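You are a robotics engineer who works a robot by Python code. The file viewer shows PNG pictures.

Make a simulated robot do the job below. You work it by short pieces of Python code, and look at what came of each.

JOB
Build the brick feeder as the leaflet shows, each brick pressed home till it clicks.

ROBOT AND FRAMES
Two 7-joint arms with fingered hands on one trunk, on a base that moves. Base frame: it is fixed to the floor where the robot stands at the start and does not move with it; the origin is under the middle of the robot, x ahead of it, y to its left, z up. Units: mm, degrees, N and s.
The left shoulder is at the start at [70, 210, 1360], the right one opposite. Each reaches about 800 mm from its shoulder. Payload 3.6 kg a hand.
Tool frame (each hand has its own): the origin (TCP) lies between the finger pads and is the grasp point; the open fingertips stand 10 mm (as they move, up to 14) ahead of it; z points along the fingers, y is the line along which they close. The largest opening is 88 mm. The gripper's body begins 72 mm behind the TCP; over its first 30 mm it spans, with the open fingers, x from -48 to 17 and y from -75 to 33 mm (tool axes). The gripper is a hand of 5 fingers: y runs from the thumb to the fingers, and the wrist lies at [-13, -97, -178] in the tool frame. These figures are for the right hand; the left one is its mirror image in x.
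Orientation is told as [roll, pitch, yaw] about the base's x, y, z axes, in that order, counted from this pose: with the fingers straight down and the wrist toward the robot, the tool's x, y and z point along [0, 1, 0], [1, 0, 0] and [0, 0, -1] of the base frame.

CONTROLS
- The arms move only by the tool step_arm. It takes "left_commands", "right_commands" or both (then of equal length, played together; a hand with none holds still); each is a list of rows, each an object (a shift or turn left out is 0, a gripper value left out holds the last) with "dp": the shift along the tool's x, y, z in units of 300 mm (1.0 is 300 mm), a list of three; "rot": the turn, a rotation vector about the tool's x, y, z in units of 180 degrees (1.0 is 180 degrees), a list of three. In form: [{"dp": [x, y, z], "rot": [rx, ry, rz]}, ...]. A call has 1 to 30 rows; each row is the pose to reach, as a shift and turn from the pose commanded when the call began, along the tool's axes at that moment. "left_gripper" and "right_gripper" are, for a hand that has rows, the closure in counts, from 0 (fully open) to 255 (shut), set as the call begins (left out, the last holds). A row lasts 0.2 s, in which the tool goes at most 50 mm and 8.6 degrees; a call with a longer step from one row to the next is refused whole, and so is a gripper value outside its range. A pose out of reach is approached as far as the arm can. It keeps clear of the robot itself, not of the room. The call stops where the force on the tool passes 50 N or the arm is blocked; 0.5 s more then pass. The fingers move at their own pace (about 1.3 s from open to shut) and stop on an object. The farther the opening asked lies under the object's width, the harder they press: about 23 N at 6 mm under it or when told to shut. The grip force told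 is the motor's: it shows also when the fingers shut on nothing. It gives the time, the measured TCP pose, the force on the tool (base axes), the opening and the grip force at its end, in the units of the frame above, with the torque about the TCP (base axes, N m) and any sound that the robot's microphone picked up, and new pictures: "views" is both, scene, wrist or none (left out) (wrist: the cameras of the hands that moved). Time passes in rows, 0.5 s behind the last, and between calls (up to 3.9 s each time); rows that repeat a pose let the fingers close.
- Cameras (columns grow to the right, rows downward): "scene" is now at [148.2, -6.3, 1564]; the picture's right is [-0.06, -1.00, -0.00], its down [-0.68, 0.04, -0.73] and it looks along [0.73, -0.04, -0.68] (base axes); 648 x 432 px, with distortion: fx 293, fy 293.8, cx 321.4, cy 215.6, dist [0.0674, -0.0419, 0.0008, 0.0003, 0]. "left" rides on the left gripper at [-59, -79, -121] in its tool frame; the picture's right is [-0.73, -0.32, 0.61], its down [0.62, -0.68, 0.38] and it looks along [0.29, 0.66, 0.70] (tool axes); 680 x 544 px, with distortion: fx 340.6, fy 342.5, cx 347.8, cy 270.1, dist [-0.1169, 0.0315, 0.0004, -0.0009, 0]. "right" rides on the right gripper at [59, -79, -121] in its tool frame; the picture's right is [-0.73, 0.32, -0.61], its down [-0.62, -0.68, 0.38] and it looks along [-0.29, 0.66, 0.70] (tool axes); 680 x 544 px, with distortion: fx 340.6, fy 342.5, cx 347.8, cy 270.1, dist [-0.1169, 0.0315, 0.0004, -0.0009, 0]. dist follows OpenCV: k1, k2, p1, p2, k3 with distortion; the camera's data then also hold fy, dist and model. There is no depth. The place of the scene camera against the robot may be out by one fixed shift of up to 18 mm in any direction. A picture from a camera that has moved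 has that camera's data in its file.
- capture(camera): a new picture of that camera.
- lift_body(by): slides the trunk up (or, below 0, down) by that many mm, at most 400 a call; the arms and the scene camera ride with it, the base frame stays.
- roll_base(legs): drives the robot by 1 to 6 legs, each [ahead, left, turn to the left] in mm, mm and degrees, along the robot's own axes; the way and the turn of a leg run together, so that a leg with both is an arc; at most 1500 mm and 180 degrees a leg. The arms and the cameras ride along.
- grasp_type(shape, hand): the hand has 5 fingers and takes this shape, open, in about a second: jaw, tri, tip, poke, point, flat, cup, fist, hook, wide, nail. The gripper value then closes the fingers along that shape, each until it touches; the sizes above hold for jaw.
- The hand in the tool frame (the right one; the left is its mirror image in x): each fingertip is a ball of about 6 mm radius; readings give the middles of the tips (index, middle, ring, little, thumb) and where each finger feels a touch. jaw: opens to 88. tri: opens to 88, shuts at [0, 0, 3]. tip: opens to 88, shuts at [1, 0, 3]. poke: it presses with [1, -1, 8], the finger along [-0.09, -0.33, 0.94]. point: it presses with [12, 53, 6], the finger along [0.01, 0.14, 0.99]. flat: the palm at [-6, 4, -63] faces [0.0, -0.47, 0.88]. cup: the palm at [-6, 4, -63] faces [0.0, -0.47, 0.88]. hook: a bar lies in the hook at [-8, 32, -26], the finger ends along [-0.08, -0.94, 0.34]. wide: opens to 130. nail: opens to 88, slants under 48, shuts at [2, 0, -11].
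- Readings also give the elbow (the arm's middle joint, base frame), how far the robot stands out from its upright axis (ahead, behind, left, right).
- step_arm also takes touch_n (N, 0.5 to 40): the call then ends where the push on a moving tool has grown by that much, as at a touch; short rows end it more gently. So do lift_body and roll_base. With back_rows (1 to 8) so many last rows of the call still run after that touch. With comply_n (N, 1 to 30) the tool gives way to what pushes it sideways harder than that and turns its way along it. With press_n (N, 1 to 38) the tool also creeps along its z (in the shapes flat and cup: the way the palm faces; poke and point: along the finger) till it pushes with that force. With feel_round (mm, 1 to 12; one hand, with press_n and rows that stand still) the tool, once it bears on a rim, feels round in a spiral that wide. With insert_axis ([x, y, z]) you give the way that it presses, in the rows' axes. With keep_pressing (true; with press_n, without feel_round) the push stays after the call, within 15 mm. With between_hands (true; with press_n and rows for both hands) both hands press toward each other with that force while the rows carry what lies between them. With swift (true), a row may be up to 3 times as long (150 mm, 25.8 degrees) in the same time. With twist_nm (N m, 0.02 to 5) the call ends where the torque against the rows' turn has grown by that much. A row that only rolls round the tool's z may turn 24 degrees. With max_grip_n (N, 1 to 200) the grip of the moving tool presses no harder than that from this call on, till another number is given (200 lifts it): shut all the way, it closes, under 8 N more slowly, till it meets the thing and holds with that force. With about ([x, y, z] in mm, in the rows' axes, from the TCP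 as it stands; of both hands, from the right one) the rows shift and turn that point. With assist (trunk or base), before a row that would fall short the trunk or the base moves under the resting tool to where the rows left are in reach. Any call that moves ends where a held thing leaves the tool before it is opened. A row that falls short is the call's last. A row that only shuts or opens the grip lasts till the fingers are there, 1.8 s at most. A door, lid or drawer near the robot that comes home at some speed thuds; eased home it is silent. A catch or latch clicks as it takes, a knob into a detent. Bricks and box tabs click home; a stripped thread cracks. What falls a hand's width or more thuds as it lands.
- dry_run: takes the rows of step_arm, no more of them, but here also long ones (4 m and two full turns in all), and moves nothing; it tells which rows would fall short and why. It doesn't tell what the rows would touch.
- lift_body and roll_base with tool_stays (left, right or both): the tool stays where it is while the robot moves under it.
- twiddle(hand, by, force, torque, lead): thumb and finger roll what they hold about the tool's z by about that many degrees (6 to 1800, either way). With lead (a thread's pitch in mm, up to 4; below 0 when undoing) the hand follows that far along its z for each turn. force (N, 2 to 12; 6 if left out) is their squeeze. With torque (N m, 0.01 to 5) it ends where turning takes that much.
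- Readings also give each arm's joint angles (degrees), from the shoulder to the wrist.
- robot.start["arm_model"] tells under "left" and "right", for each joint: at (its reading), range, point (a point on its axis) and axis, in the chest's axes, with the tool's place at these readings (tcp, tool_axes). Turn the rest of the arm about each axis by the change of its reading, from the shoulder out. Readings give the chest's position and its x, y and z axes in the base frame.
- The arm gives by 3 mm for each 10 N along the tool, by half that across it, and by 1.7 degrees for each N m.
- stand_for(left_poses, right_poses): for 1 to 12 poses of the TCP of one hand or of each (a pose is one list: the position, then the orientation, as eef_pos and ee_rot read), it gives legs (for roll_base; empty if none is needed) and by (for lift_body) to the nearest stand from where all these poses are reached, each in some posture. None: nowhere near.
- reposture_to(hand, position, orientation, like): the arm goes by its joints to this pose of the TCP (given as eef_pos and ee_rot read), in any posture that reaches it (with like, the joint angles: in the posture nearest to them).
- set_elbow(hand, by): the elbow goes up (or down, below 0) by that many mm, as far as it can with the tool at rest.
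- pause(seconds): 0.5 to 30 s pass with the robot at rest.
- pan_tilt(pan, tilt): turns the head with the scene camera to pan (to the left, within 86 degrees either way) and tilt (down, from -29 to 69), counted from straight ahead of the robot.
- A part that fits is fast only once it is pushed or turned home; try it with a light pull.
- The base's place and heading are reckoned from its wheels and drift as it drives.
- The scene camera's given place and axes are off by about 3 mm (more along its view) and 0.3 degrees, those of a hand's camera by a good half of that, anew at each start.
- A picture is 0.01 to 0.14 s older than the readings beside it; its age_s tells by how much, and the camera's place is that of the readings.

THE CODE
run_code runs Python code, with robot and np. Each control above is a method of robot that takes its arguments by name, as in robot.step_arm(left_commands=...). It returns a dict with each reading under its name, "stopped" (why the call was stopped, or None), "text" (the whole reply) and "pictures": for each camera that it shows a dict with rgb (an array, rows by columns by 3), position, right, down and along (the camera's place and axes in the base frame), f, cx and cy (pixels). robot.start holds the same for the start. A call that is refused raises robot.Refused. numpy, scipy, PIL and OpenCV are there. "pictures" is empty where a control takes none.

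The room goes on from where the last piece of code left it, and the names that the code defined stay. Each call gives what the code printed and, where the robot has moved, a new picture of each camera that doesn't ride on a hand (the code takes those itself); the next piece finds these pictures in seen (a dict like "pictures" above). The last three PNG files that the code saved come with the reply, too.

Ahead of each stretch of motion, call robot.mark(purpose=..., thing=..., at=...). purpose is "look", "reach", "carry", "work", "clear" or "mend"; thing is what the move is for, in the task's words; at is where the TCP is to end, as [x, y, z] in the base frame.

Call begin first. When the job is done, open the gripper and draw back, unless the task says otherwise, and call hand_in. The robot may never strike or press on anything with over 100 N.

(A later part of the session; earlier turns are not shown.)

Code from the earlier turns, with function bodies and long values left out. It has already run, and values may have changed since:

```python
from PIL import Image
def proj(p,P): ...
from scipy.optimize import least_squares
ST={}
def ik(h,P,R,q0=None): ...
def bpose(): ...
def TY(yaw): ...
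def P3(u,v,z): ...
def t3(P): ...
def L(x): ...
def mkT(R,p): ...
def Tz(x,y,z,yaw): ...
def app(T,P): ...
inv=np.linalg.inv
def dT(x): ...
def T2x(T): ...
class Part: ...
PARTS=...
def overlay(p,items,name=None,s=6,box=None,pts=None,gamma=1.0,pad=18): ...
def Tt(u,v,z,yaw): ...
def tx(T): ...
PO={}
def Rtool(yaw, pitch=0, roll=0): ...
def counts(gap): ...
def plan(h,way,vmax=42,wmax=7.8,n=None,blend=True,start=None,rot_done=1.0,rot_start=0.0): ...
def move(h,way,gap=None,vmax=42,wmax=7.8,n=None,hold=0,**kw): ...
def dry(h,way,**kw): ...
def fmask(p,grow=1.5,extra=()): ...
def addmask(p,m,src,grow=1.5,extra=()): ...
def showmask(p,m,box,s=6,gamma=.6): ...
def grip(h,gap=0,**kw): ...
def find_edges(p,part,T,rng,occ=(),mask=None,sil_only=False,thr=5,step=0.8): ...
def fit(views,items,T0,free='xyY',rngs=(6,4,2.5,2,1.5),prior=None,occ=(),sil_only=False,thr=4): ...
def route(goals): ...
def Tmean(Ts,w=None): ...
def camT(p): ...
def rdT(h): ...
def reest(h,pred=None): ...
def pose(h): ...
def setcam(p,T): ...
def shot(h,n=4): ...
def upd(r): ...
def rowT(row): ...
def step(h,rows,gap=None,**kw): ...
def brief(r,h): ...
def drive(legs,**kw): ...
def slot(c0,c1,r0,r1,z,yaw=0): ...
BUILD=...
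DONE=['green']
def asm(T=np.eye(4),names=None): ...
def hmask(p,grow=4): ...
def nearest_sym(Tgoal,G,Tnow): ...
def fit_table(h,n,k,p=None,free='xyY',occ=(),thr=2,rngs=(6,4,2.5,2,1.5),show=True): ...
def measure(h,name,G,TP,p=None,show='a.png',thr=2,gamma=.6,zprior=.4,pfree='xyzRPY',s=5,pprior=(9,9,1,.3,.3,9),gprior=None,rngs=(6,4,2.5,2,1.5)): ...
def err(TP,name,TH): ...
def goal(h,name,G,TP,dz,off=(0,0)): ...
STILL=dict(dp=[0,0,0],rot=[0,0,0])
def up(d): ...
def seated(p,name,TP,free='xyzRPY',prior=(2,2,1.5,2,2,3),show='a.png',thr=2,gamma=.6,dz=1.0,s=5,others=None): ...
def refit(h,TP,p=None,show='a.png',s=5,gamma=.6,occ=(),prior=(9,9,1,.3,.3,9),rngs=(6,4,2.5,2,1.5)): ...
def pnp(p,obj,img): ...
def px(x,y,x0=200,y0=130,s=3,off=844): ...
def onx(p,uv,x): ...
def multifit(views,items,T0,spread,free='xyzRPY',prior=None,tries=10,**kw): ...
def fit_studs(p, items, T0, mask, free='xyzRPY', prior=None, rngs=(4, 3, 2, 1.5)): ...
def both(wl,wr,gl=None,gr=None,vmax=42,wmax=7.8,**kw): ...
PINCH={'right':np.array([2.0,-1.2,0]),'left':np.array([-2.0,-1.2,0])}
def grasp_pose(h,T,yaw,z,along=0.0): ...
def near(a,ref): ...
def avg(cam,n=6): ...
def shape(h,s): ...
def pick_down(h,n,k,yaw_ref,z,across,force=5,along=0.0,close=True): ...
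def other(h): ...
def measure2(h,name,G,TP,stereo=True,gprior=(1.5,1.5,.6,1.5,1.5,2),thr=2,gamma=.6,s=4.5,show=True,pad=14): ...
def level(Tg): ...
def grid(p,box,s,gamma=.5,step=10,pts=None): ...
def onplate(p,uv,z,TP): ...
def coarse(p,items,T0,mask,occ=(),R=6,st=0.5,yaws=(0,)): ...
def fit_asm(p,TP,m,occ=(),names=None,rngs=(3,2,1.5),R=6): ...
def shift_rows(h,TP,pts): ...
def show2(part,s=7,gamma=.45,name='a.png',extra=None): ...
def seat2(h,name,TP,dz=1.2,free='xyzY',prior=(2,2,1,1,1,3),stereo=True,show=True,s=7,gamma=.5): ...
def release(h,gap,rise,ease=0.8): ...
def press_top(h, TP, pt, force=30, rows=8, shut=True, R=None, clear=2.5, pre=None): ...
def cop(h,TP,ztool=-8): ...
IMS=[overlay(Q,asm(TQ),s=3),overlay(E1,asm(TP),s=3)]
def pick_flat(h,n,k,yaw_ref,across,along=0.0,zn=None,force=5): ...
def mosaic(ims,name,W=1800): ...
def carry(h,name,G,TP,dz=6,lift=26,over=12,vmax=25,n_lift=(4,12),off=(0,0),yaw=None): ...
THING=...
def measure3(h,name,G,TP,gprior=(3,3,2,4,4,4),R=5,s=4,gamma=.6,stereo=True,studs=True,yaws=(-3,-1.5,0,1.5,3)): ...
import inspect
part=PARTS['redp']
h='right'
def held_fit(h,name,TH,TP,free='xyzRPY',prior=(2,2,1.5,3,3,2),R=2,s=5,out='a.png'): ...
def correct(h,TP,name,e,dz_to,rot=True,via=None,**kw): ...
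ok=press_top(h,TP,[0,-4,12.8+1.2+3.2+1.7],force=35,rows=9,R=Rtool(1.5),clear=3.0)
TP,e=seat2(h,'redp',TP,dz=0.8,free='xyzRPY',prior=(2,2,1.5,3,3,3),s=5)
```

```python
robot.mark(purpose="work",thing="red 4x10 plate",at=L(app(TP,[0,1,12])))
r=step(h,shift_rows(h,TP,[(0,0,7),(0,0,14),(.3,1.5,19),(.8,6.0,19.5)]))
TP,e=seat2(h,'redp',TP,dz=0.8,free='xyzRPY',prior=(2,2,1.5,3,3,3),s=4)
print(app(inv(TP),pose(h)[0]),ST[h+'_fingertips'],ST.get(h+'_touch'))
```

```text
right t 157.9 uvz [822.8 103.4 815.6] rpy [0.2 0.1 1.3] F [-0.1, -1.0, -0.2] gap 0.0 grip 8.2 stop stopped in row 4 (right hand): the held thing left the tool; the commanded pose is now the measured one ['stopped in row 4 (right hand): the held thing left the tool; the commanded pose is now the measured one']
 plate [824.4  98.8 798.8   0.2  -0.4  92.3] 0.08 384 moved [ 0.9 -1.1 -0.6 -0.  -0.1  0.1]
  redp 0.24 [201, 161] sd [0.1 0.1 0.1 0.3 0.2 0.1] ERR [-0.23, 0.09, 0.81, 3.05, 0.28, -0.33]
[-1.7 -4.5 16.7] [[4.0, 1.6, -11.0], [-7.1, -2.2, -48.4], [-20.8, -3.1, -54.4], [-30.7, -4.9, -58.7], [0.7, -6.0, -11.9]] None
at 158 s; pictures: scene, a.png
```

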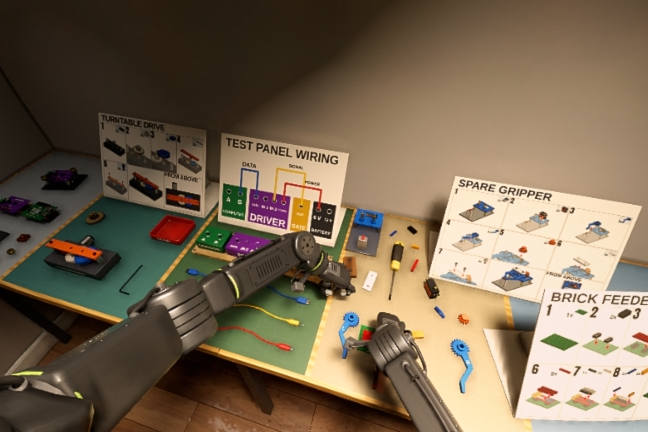

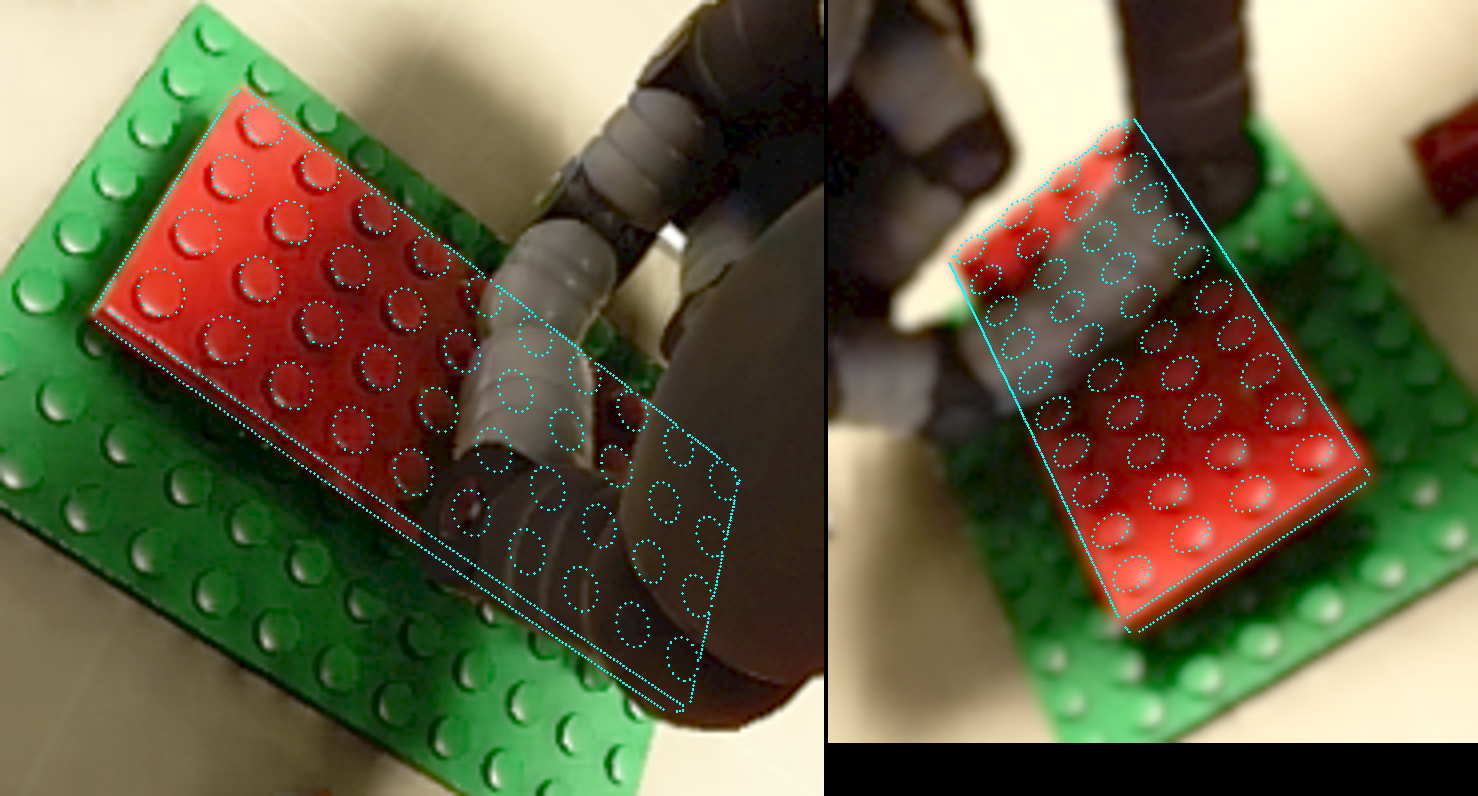

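```python
step(h,shift_rows(h,TP,[(0,3.5,.2),(0,6,0)]))
r=step(h,[STILL]*8,press_n=35); print(ST[h+'_wrist_force'],ST.get(h+'_touch'),cop(h,TP),'click' in r['text'])
TP,e=seat2(h,'redp',TP,dz=0.3,free='xyzRPY',prior=(2,2,1.5,3,3,3),s=4)
```

```text
right t 158.6 uvz [822.3  97.6 815.5] rpy [0.2 0.1 1.3] F [-0.1, 1.2, 0.5] gap 0.0 grip 8.0 stop None []
right t 160.4 uvz [821.   98.5 809.5] rpy [ 0.7 -0.7  1.3] F [-4.02, 0.07, 23.07] gap 2.4 grip 7.9 stop None ['heard: click']
[-5.9, -1.1, 34.5] [[6.5, 14.2, -7.9], None, None, None, None] [ 1.2 -1.6] True
 plate [822.9  99.1 799.2   0.2  -0.3  92.3] 0.07 350 moved [-1.5 -0.3  0.3  0.1  0.1  0. ]
  redp 0.27 [145, 155] sd [0.1 0.1 0.2 0.3 0.3 0.2] ERR [-0.07, 0.11, 0.82, 6.05, -1.25, 0.16]
at 160 s; pictures: scene, a.png
```

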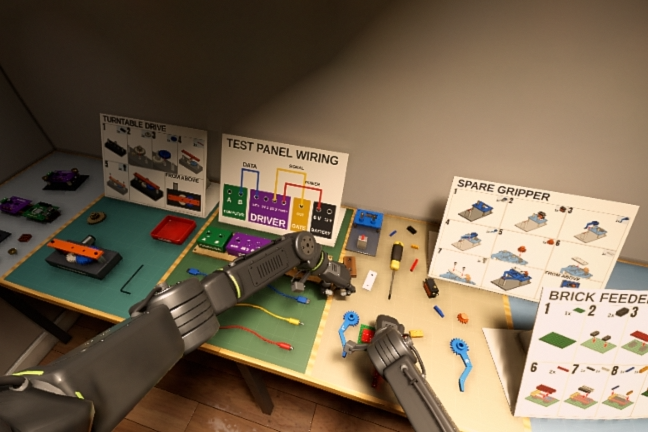

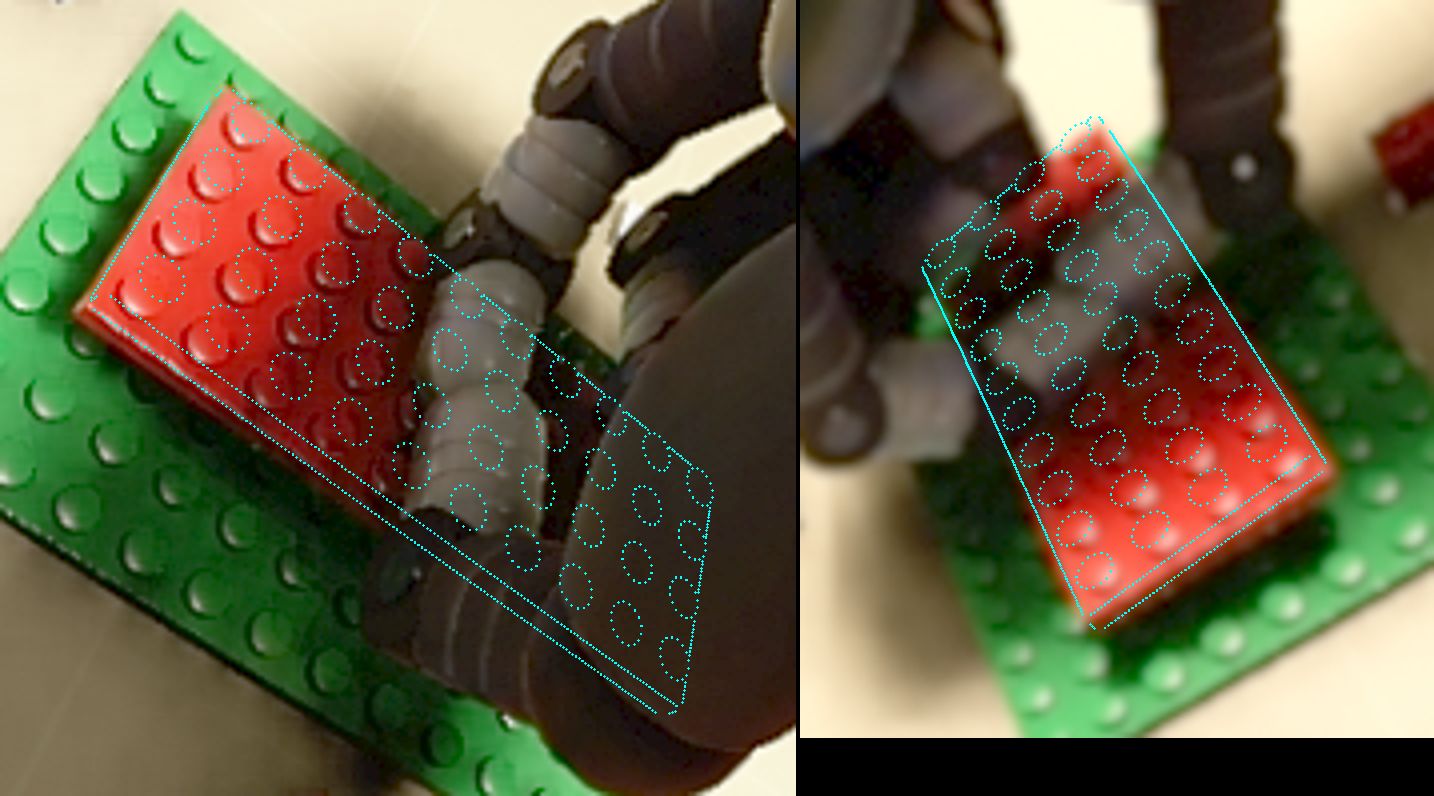

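```python
p=shot(h,6); m=hmask(p)
T0=TP@BUILD['redp'][1]
T1=fit([(p,m)],part,T0,free='xyzRPY',prior=(1,1,1,2,2,2),thr=2,rngs=(2,1.5),occ=asm(TP)); print(err(TP,'redp',T1),fit.med)
T2=fit_studs(p,[(part,np.eye(4))],T0,m,prior=(1,1,1,2,2,2),rngs=(2,1.5)); print(err(TP,'redp',T2),fit_studs.info)
overlay(p,[(part,T0)]+asm(TP),'a.png',s=5,gamma=.5)
print(ST[h+'_fingertips'])
for k in PO: print(k,tx(PO[k]))
print(PARTS['slope'].__dict__.keys(), BUILD['slope'], BUILD['tile'])
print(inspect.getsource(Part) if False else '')
```

```text
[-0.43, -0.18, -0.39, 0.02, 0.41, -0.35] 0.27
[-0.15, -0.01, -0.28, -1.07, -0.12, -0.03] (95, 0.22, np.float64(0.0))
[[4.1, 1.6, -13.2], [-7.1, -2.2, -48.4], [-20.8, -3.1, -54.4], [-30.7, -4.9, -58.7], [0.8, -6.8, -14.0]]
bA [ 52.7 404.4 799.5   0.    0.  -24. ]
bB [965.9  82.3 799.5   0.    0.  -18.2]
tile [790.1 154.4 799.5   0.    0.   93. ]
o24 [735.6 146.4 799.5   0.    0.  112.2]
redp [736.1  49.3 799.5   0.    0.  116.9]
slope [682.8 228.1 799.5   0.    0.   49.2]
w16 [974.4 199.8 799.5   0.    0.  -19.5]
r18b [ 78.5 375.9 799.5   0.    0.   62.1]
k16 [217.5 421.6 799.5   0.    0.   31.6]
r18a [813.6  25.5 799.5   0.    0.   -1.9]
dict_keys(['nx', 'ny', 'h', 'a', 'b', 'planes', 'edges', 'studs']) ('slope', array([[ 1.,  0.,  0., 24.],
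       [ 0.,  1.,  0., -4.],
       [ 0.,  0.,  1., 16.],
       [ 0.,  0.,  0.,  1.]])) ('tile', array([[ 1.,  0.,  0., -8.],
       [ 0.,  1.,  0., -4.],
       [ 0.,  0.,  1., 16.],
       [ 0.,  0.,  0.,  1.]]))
at 160 s; pictures: a.png
```

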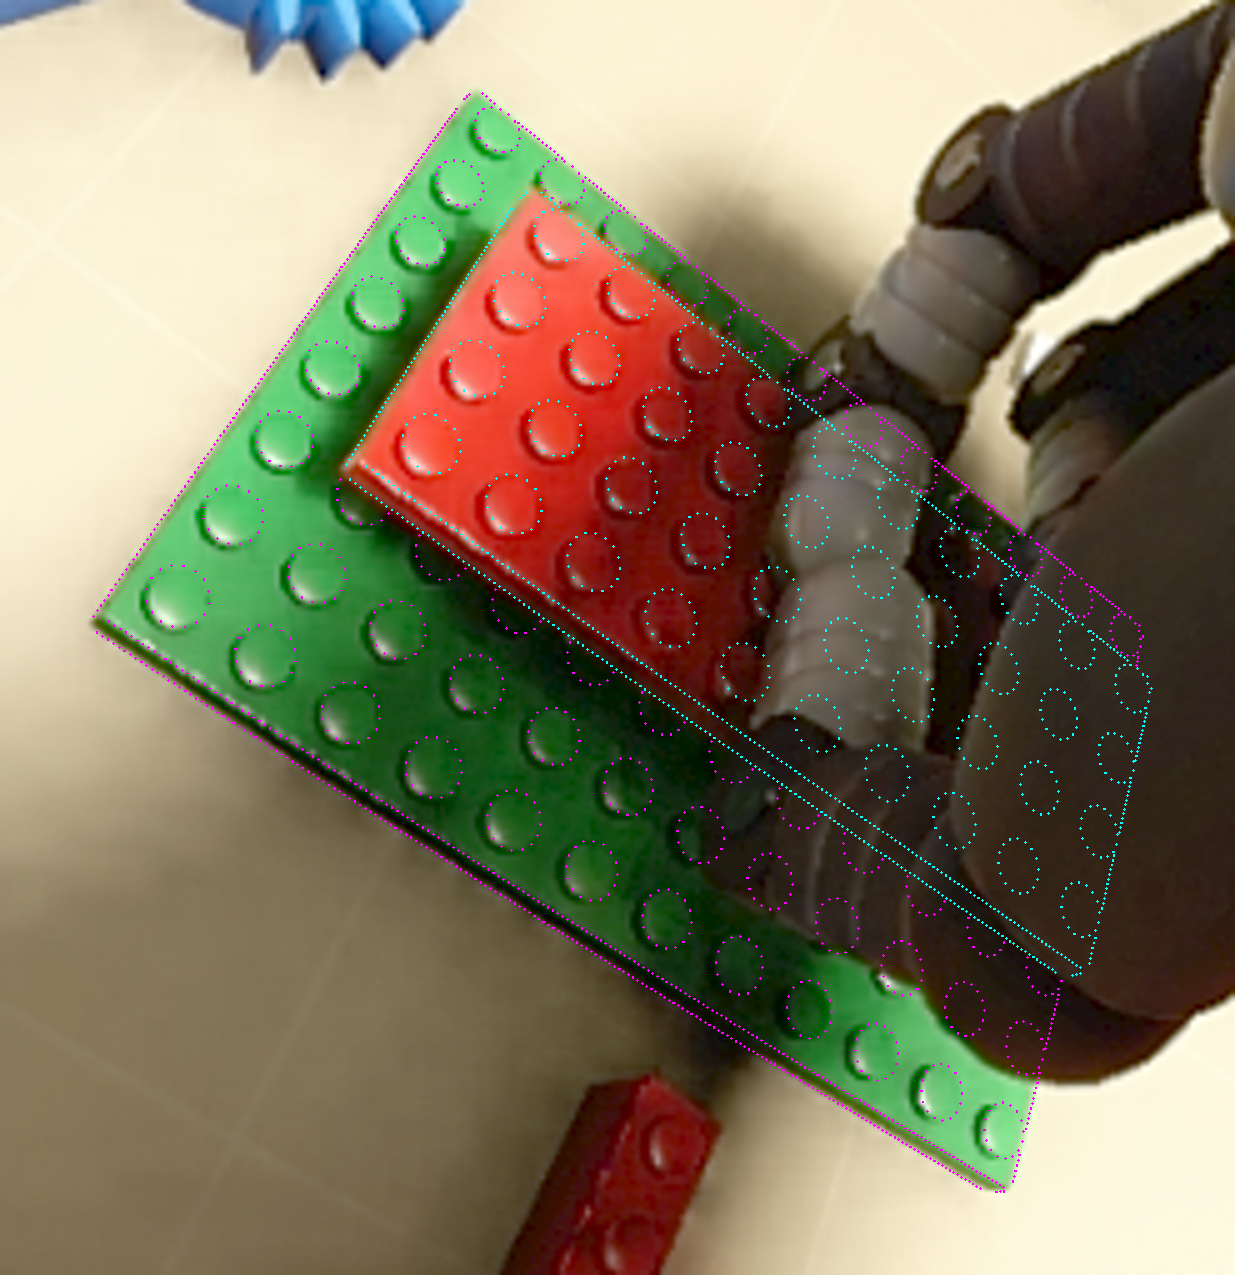

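```python
DONE.append('redp')
robot.mark(purpose="clear",thing="red 4x10 plate",at=L(pose(h)[0]+TP[:3,:3]@[0,6,12]))
r=step(h,shift_rows(h,TP,[(0,0,7),(0,0,13),(0,2.5,13.5),(0,5.5,13.5),(0,6.5,14),(0,6,18),(0,6,22)]))
p=shot(h,6); m=hmask(p)
TP=fit_asm(p,TP@Tz(0,5,0,0),m,R=6); print(tx(TP),fit.med,fit.n)
overlay(p,asm(TP)+[(PARTS['tile'],PO['tile']),(PARTS['r18'],PO['r18a'])],'a.png',s=3,gamma=.5)
sp=PARTS['slope']; print(sp.planes,sp.studs,sp.h,sp.a,sp.b)
print(ST[h+'_fingertips'],ST.get(h+'_touch'))
```

```text
right t 162.4 uvz [820.5  90.6 814.5] rpy [0.2 0.1 1.3] F [0.5, -0.8, -0.1] gap 0.0 grip 7.8 stop stopped in row 7 (right hand): the held thing left the tool; the commanded pose is now the measured one ['stopped in row 7 (right hand): the held thing left the tool; the commanded pose is now the measured one']
[822.9  93.6 799.1   0.2  -0.5  92.5] 0.13 534
[(array([ 0.,  0., -1.]), np.float64(0.0)), (array([ 1.,  0., -0.]), np.float64(15.9)), (array([0., 0., 1.]), np.float64(9.6)), (array([-0.4,  0. ,  0.9]), np.float64(8.661410185591334)), (array([-1.,  0., -0.]), np.float64(15.9)), (array([0., 1., 0.]), 3.9), (array([ 0., -1.,  0.]), 3.9)] [[ 4.   0.   9.6]
 [12.   0.   9.6]] 9.6 15.9 3.9
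[[4.5, 1.8, -11.0], [-7.1, -2.2, -48.4], [-20.8, -3.1, -54.4], [-30.7, -4.9, -58.7], [1.4, -5.9, -12.0]] None
at 162 s; pictures: scene, a.png
```

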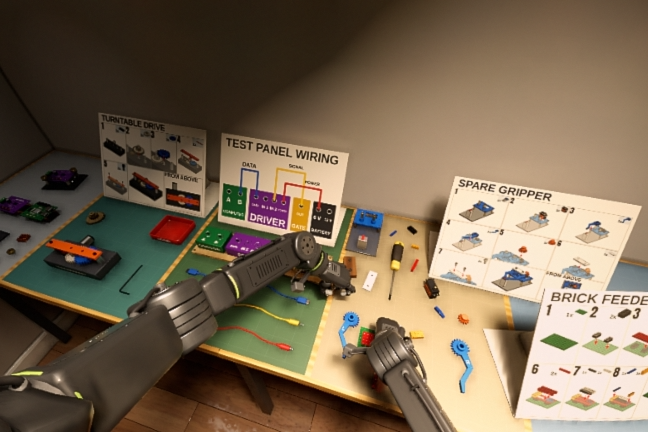

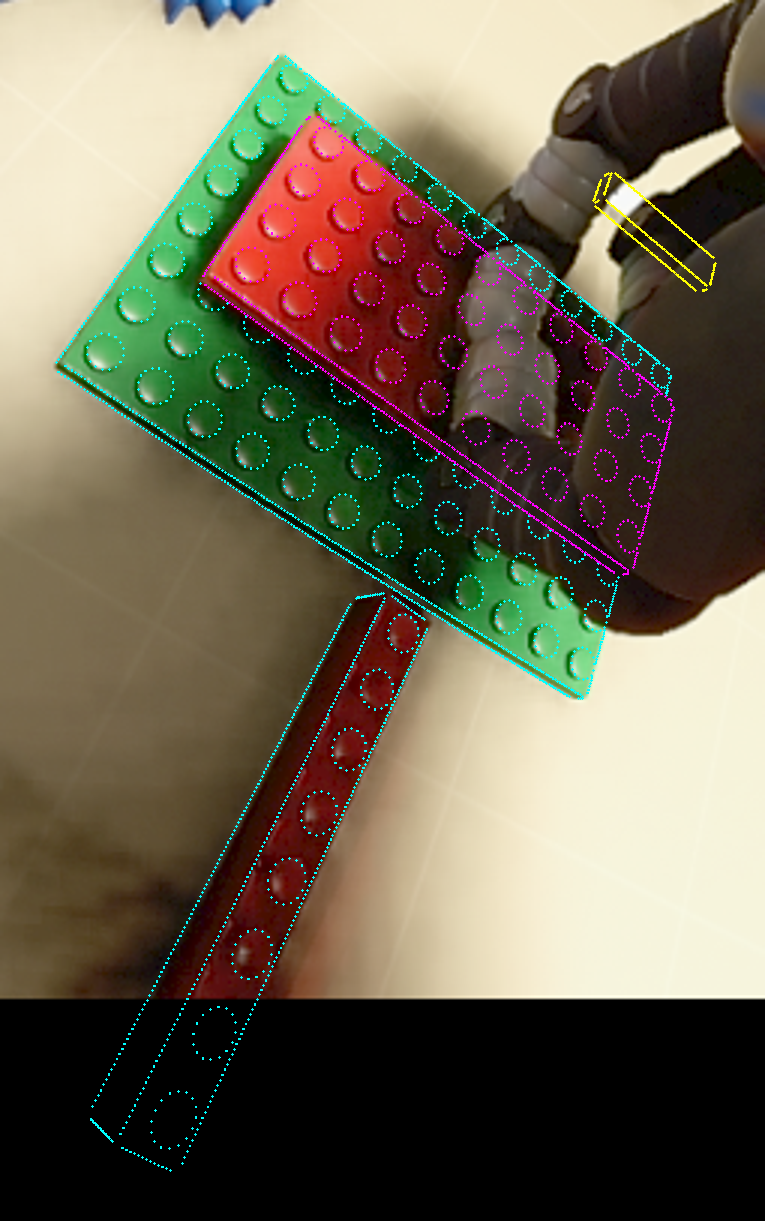

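```python
IMS.clear()
T=PO['tile']; yaw=near(tx(T)[5]+90,0); c,R=grasp_pose(h,T,yaw,806.0)
robot.mark(purpose="reach",thing=THING['tile'],at=L(c+[0,0,-10]))
p0,R0=pose(h)
move(h,[(p0+[0,0,11],R0),(c+[0,0,19],R),(c,R)],gap=18,vmax=22)
ok,p,T=fit_table(h,'tile','tile')
print(ST[h+'_fingertips'],ST.get(h+'_touch'))
mosaic(IMS+[Image.fromarray(p['rgb'])],'a.png'); IMS.clear()
```

```text
right t 164.4 uvz [788.2 155.5 805.5] rpy [ 0.1 -0.   3. ] F [-0.9, 0.5, -1.0] gap 17.9 grip 0.0 stop None []
tile [787.  155.2 799.5   0.    0.   92.8] 0.18 87 [0.26] in tool [  -1.2   -0.3    6.  -180.    -0.1    0.1] OK
[[2.2, 14.8, -9.7], [-6.9, -3.0, -40.5], [-20.9, -5.7, -45.7], [-30.4, -6.9, -52.5], [1.5, -16.4, -11.2]] None
at 164 s; pictures: scene, a.png
```

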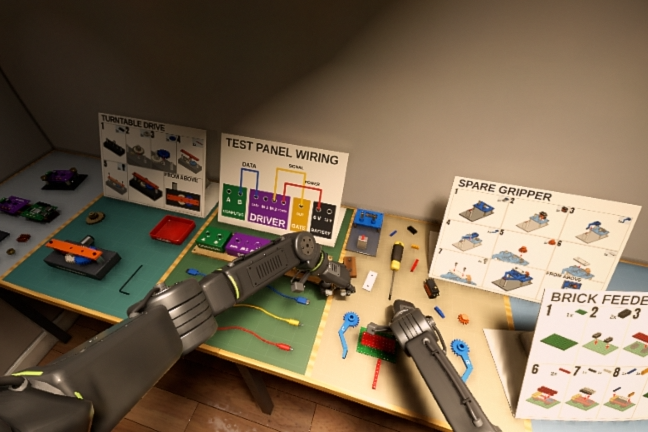

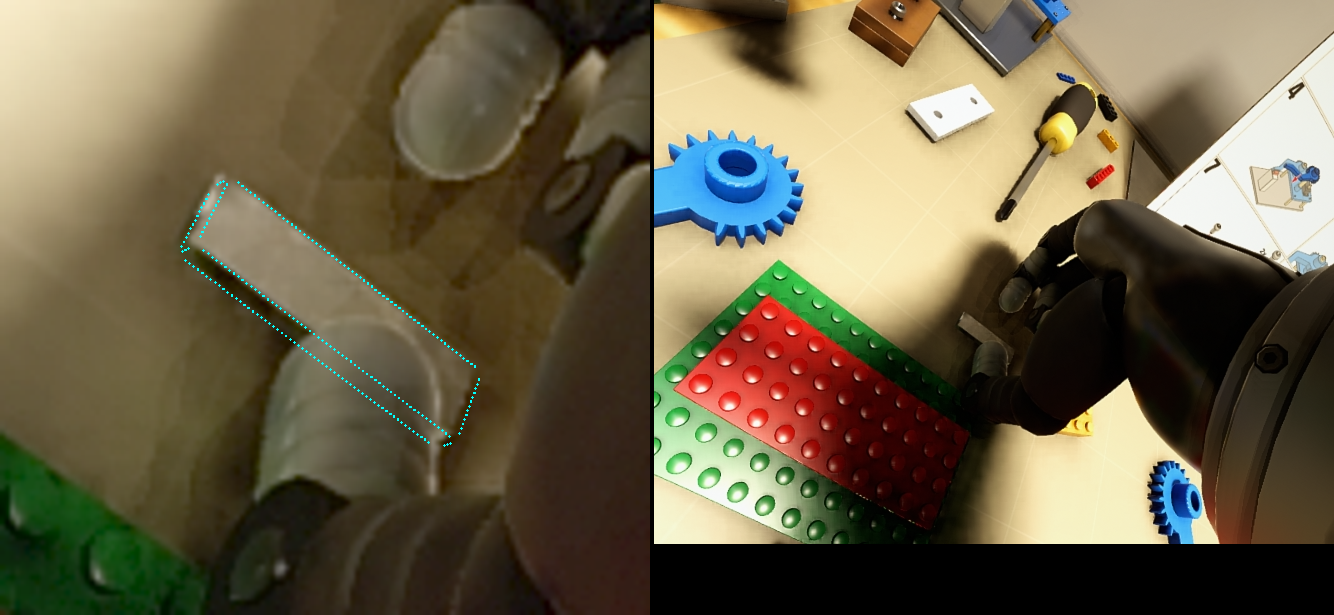

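```python
def pick_flat2(h,n,k,yaw_ref,across=True,along=0.0,pitch=-2.0,force=5,pv=None):
    T=PO[n]; yaw=near(tx(T)[5]+(90 if across else 0),yaw_ref)
    R=Rtool(yaw,pitch); pv=pv if pv is not None else np.array([PINCH[h][0],0.0,-4.0])
    c=app(T,[along,0,1.5])-R@pv
    move(h,[(c,R)],vmax=9)
    ok,p,T=fit_table(h,n,k); print(ST.get(h+'_touch'),ST[h+'_wrist_force'])
    if not ok: return None
    step(h,[STILL]*4,press_n=3); print(ST.get(h+'_touch'))
    step(h,[STILL]*5,gap=0,max_grip_n=force,press_n=3); print(ST[h+'_fingertips'],ST.get(h+'_touch'))
    ok,p,T=fit_table(h,n,k)
    return inv(p['tcp'])@T
print(PINCH)
G=pick_flat2(h,'tile','tile',0)
mosaic(IMS,'a.png'); IMS.clear()
```

```text
{'right': array([ 2. , -1.2,  0. ]), 'left': array([-2. , -1.2,  0. ])}
right t 165.6 uvz [784.7 155.7 796.9] rpy [-0.1 -2.   2.8] F [-0.1, -0.7, 1.9] gap 17.9 grip 0.1 stop None []
tile [787.5 155.1 799.5   0.    0.   92.6] 0.23 105 [0.18] in tool [   2.7   -0.3   -2.7 -178.     0.1    0.2] OK
[None, None, None, None, [-1.2, -31.2, -8.8]] [-0.1, -0.7, 1.9]
right t 166.7 uvz [784.5 156.1 796.3] rpy [-0.1 -1.8  2.9] F [0.07, -0.15, 2.03] gap 18.0 grip 0.0 stop None []
[None, None, None, None, [-0.8, -31.9, -9.8]]
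right t 168.8 uvz [785.  155.2 796.1] rpy [-0.1 -2.   2.8] F [-0.37, -0.61, 2.72] gap 2.6 grip 4.9 stop None []
[[3.8, 5.8, -10.7], [-6.9, -2.8, -47.5], [-21.2, -6.0, -51.6], [-31.2, -4.7, -56.3], [1.4, -10.5, -12.1]] [[1.2, 1.3, -6.2], None, None, None, [-0.4, -6.9, -6.1]]
tile [786.9 152.8 799.5   0.    0.   93.2] 0.3 54 [0.3] in tool [   1.9   -2.2   -3.4 -178.     0.1   -0.5] OK
at 169 s; pictures: scene, a.png
```

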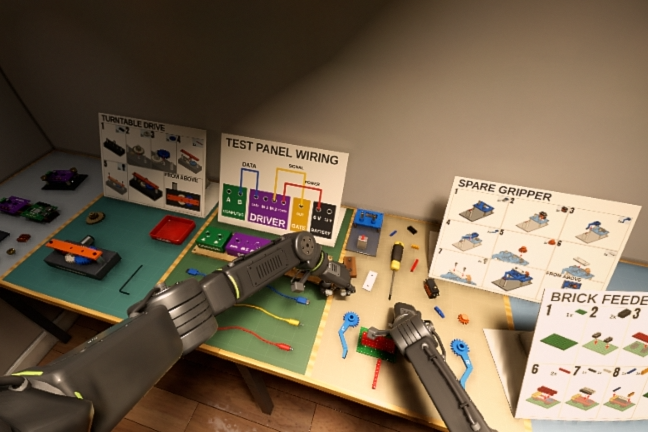

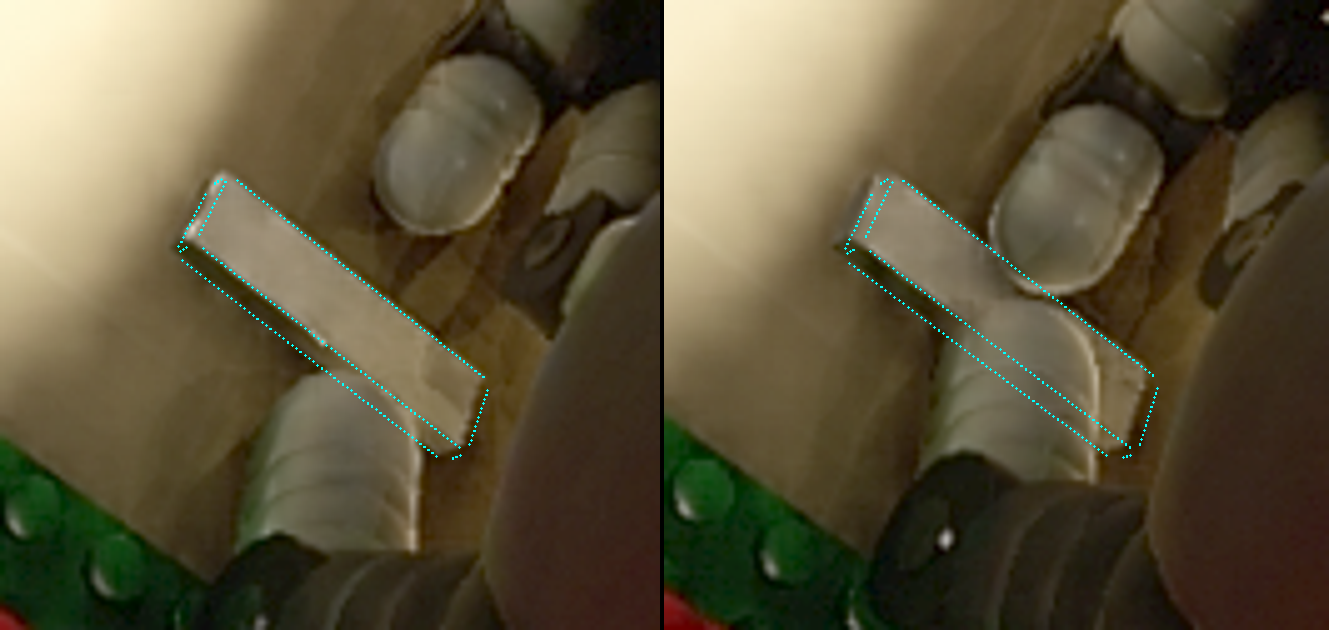

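```python
p=shot(h,4); TP=fit_asm(p,TP,hmask(p),R=3); print(tx(TP),fit.med,fit.n)
G=G@Tz(0,0,0,0); G[0,3]+=0.8
r=carry(h,'tile',G,TP,dz=4.5,lift=29,over=5,vmax=22,n_lift=(5,13))
G,TP,e=measure3(h,'tile',G,TP,R=2,s=6,yaws=(-4,-2,0,2,4),gprior=(2,2,1.5,8,8,4))
```

```text
[823.1  93.3 799.   -0.1  -0.4  92.2] 0.14 510
right t 170.9 uvz [812.1 100.1 816.2] rpy [ 0.3 -2.   1.7] F [-0.1, -1.1, 0.2] gap 1.8 grip 5.3 stop None []
   [3.8, 5.8, -10.7] [1.4, -10.5, -12.1] [[-0.2, 1.3, -4.8], None, None, None, [-1.2, -7.4, -5.5]]
 plate [824.1  93.7 799.2   0.1  -0.5  92.4] 0.14 592 moved [ 0.9 -0.4  0.2  0.2 -0.1  0.2]
 edges ERR [-1.65, 0.2, 4.45, -0.42, 11.93, 2.68] 0.29 [51, 51] sd [0.2 0.2 0.2 1.8 0.6 0.8]
 held [   2.4   -2.    -3.5 -178.   -11.6   -3.8] moved [-0.3 -0.2  0.  -0.1 11.9  3. ]
at 171 s; pictures: scene, a.png
```

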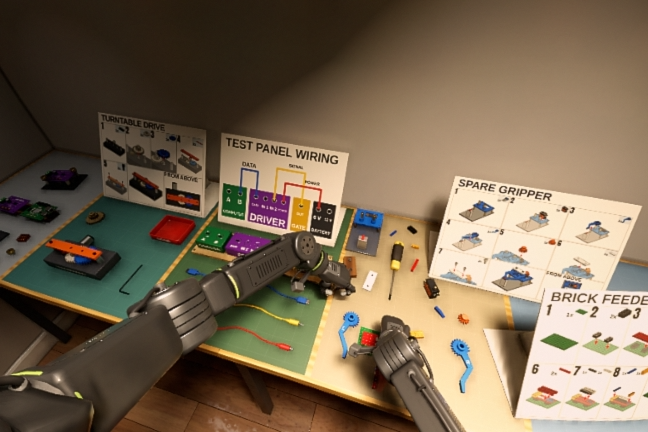

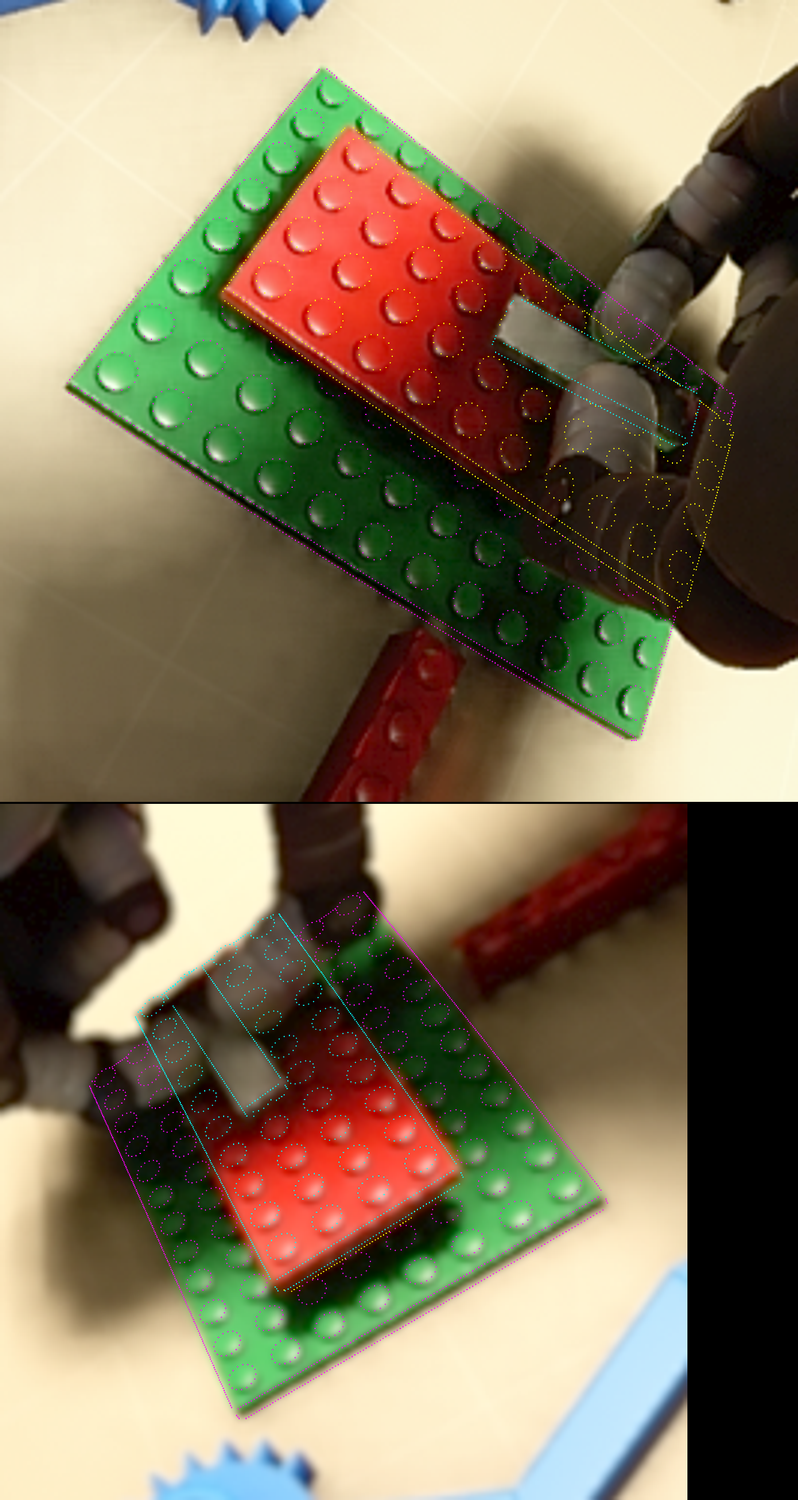

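```python
show2(PARTS['tile'],s=9,gamma=.45)
print(ST[h+'_fingertips'],ST.get(h+'_touch'))
```

```text
[[3.8, 5.8, -10.7], [-6.9, -2.8, -47.5], [-22.0, -3.6, -53.1], [-30.8, -4.6, -58.4], [1.4, -10.5, -12.1]] [[-0.2, 1.3, -4.8], None, None, None, [-1.2, -7.4, -5.5]]
at 171 s; pictures: a.png
```

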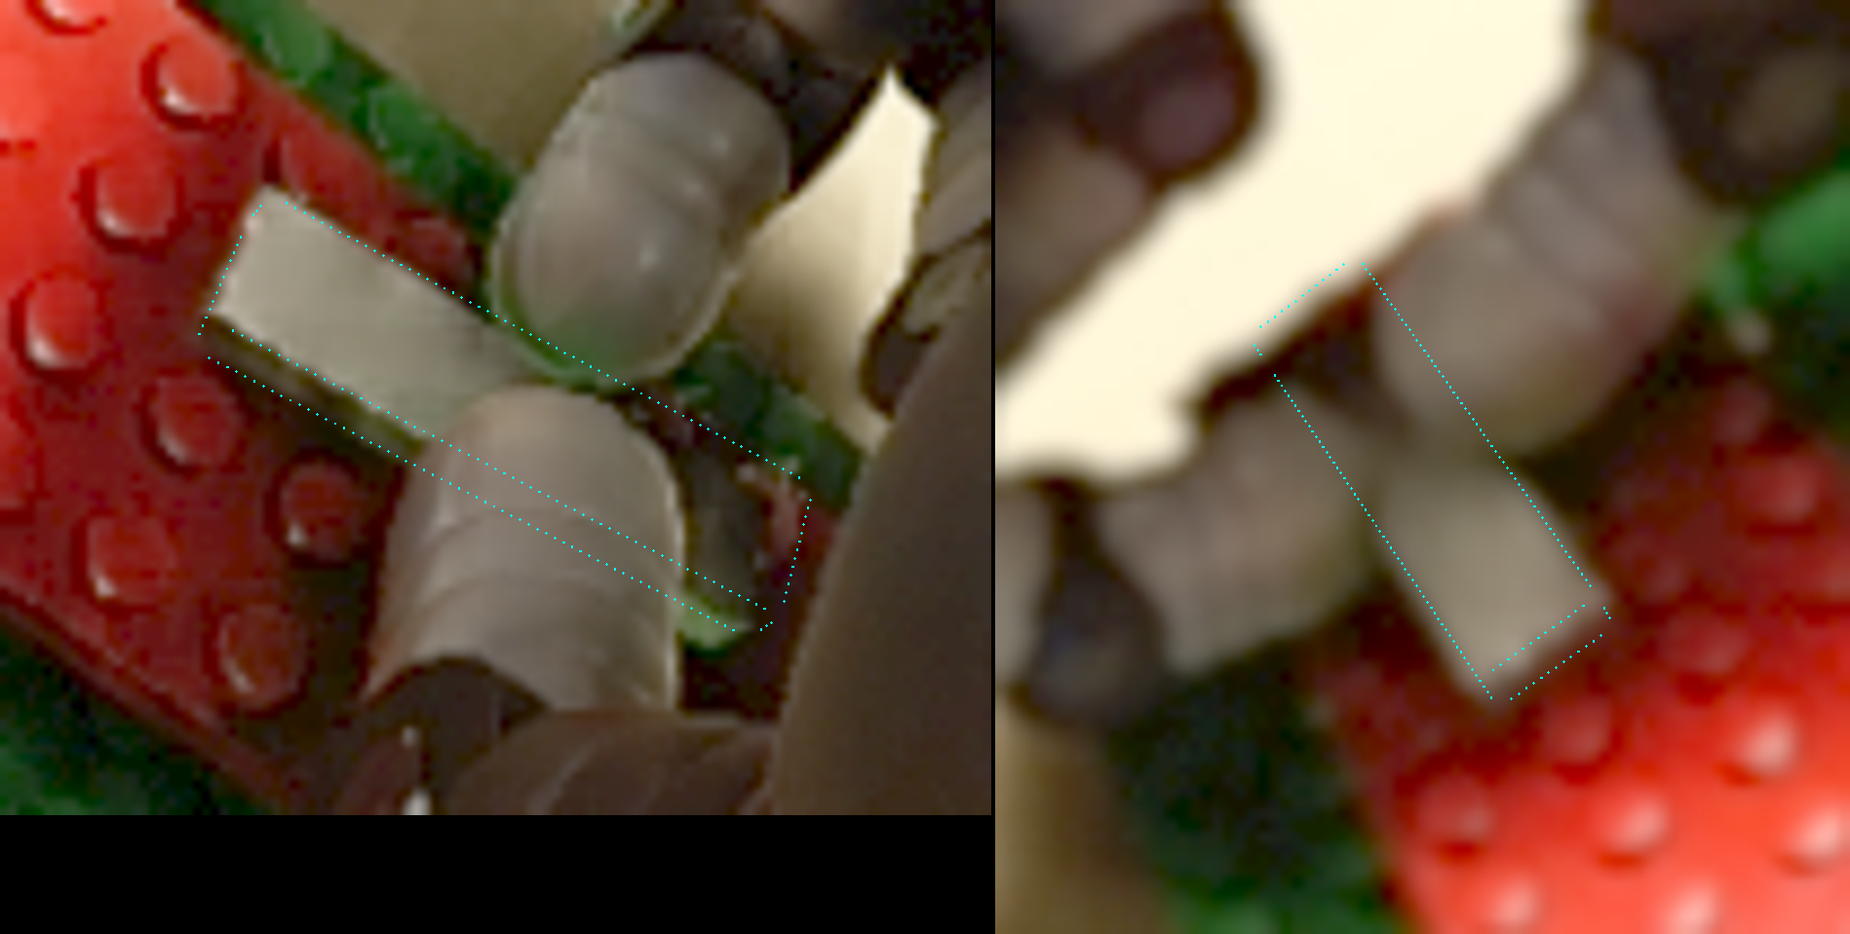

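```python
p=shot(h,12); q=measure2.views[1][0]
uv=proj(p,app(measure2.TH,[0,0,1.6]))[0] if np.ndim(proj(p,app(measure2.TH,[0,0,1.6])))>1 else proj(p,app(measure2.TH,[0,0,1.6])); print(uv)
x0,y0=int(uv[0])-50,int(uv[1])-38
grid(p,(x0,y0,x0+96,y0+76),14,gamma=.38,step=5).save('a.png')
uq=np.ravel(proj(q,app(measure2.TH,[0,0,1.6]))); x0,y0=int(uq[0])-28,int(uq[1])-28
grid(q,(x0,y0,x0+56,y0+56),16,gamma=.45,step=5).save('b.png')
```

```text
[336.9 332.4]
at 171 s; pictures: a.png, b.png
```

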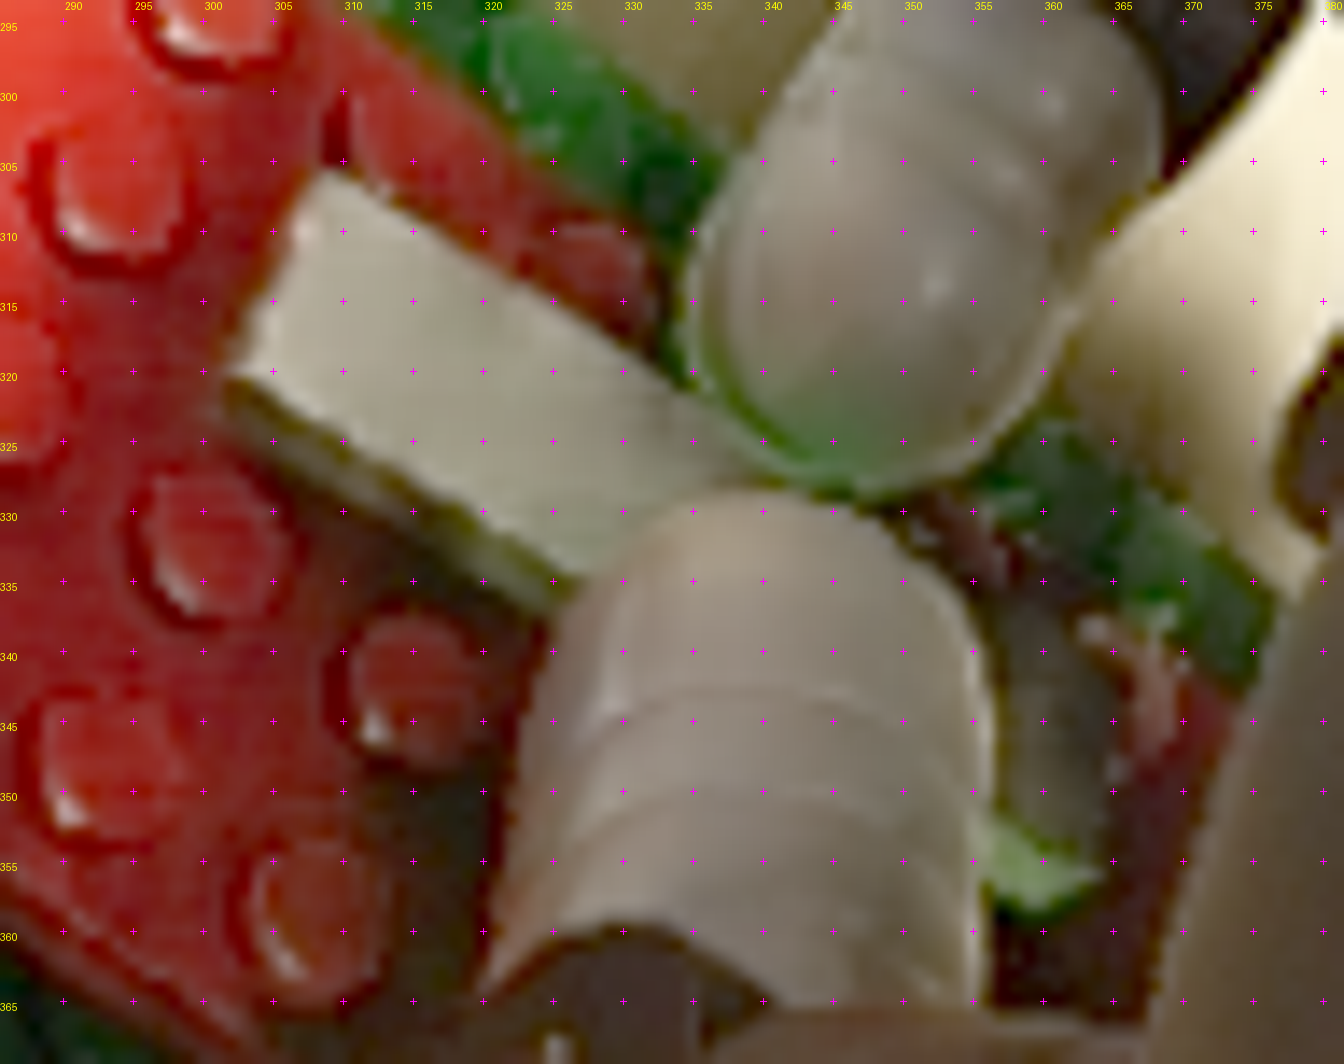

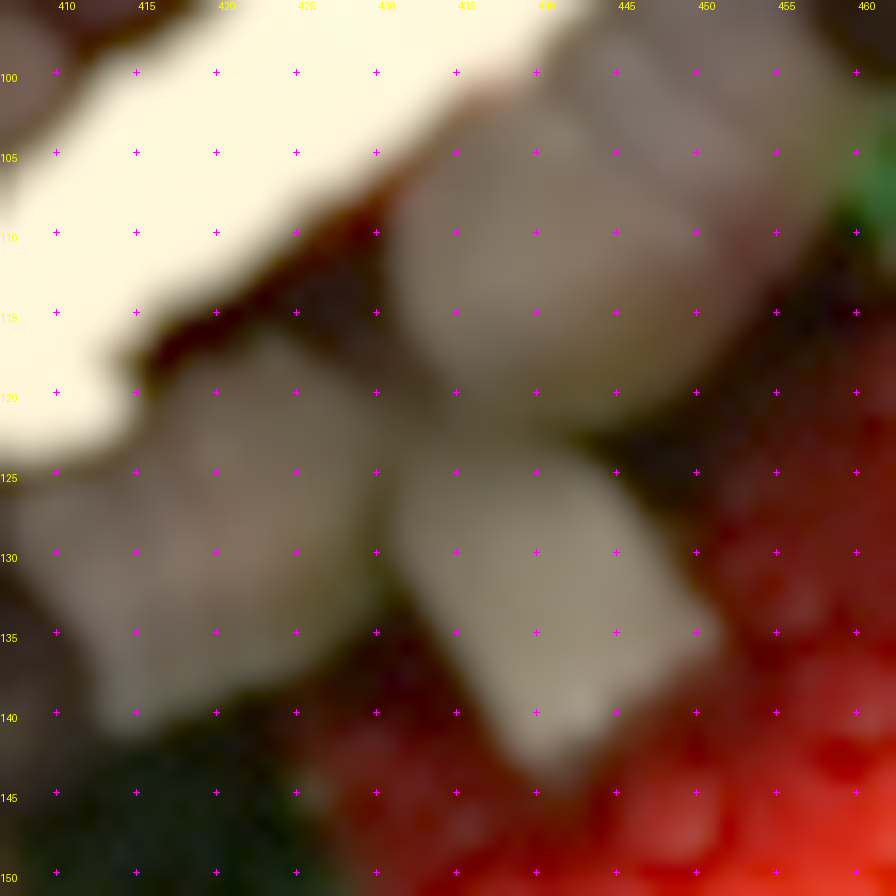

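```python
def ptfit(obs,T0,prior=(5,5,3,10,15,10)):
    def f(x):
        T=T0@dT(x); r=[]
        for pp,O,I,w in obs: r.append(((proj(pp,app(T,np.array(O,float)))-np.array(I))*w).ravel())
        return np.r_[np.concatenate(r),x/np.array(prior)*.5]
    s=least_squares(f,np.zeros(6)); ptfit.res=s.fun[:-6].round(1); return T0@dT(s.x)
T0=TP@Tz(0,0,4,0)@BUILD['tile'][1]
o1=(p,[(15.9,-3.9,3.2),(15.9,3.9,3.2),(15.9,3.9,0),(-15.9,3.9,3.2),(-15.9,3.9,0)],[(308.3,305.2),(302,320.1),(301.5,323.5),(364.3,356.2),(359.7,359)],1)
o2=(q,[(15.9,3.9,3.2),(15.9,-3.9,3.2)],[(451.3,134.3),(439.5,141.8)],.6)
for ob in ([o1],[o1,o2]):
    T1=ptfit(ob,T0); print(err(TP,'tile',T1),ptfit.res,T2x(inv(p['tcp'])@T1))
m=hmask(p); mq=measure2.views[1][1]
T2=fit([(p,m),(q,mq)],PARTS['tile'],T1,free='xyzRPY',prior=(1,1,1,4,4,3),thr=2,rngs=(1.5,1.2),occ=asm(TP)); print(err(TP,'tile',T2),fit.med)
measure2.TH=T2; measure2.views=[(p,m),(q,mq)]; show2(PARTS['tile'],s=9,gamma=.4)
```

```text
[-1.06, 0.57, 3.68, 2.31, 6.93, 2.17] [ 0.7  0.7  1.  -0.1 -1.9 -0.4 -0.2  0.1  0.3 -0.3] [   3.    -2.4   -2.7 -175.5   -6.6   -3.3]
[-1.01, 0.61, 3.81, 1.49, 6.95, 2.25] [ 0.7  0.6  0.9  0.  -1.9 -0.4 -0.1  0.2  0.4 -0.3 -0.6 -0.   0.4 -0. ] [   3.1   -2.4   -2.8 -176.3   -6.6   -3.3]
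[-1.2, 0.29, 3.43, 1.82, 7.54, 2.47] 0.21
at 171 s; pictures: a.png
```

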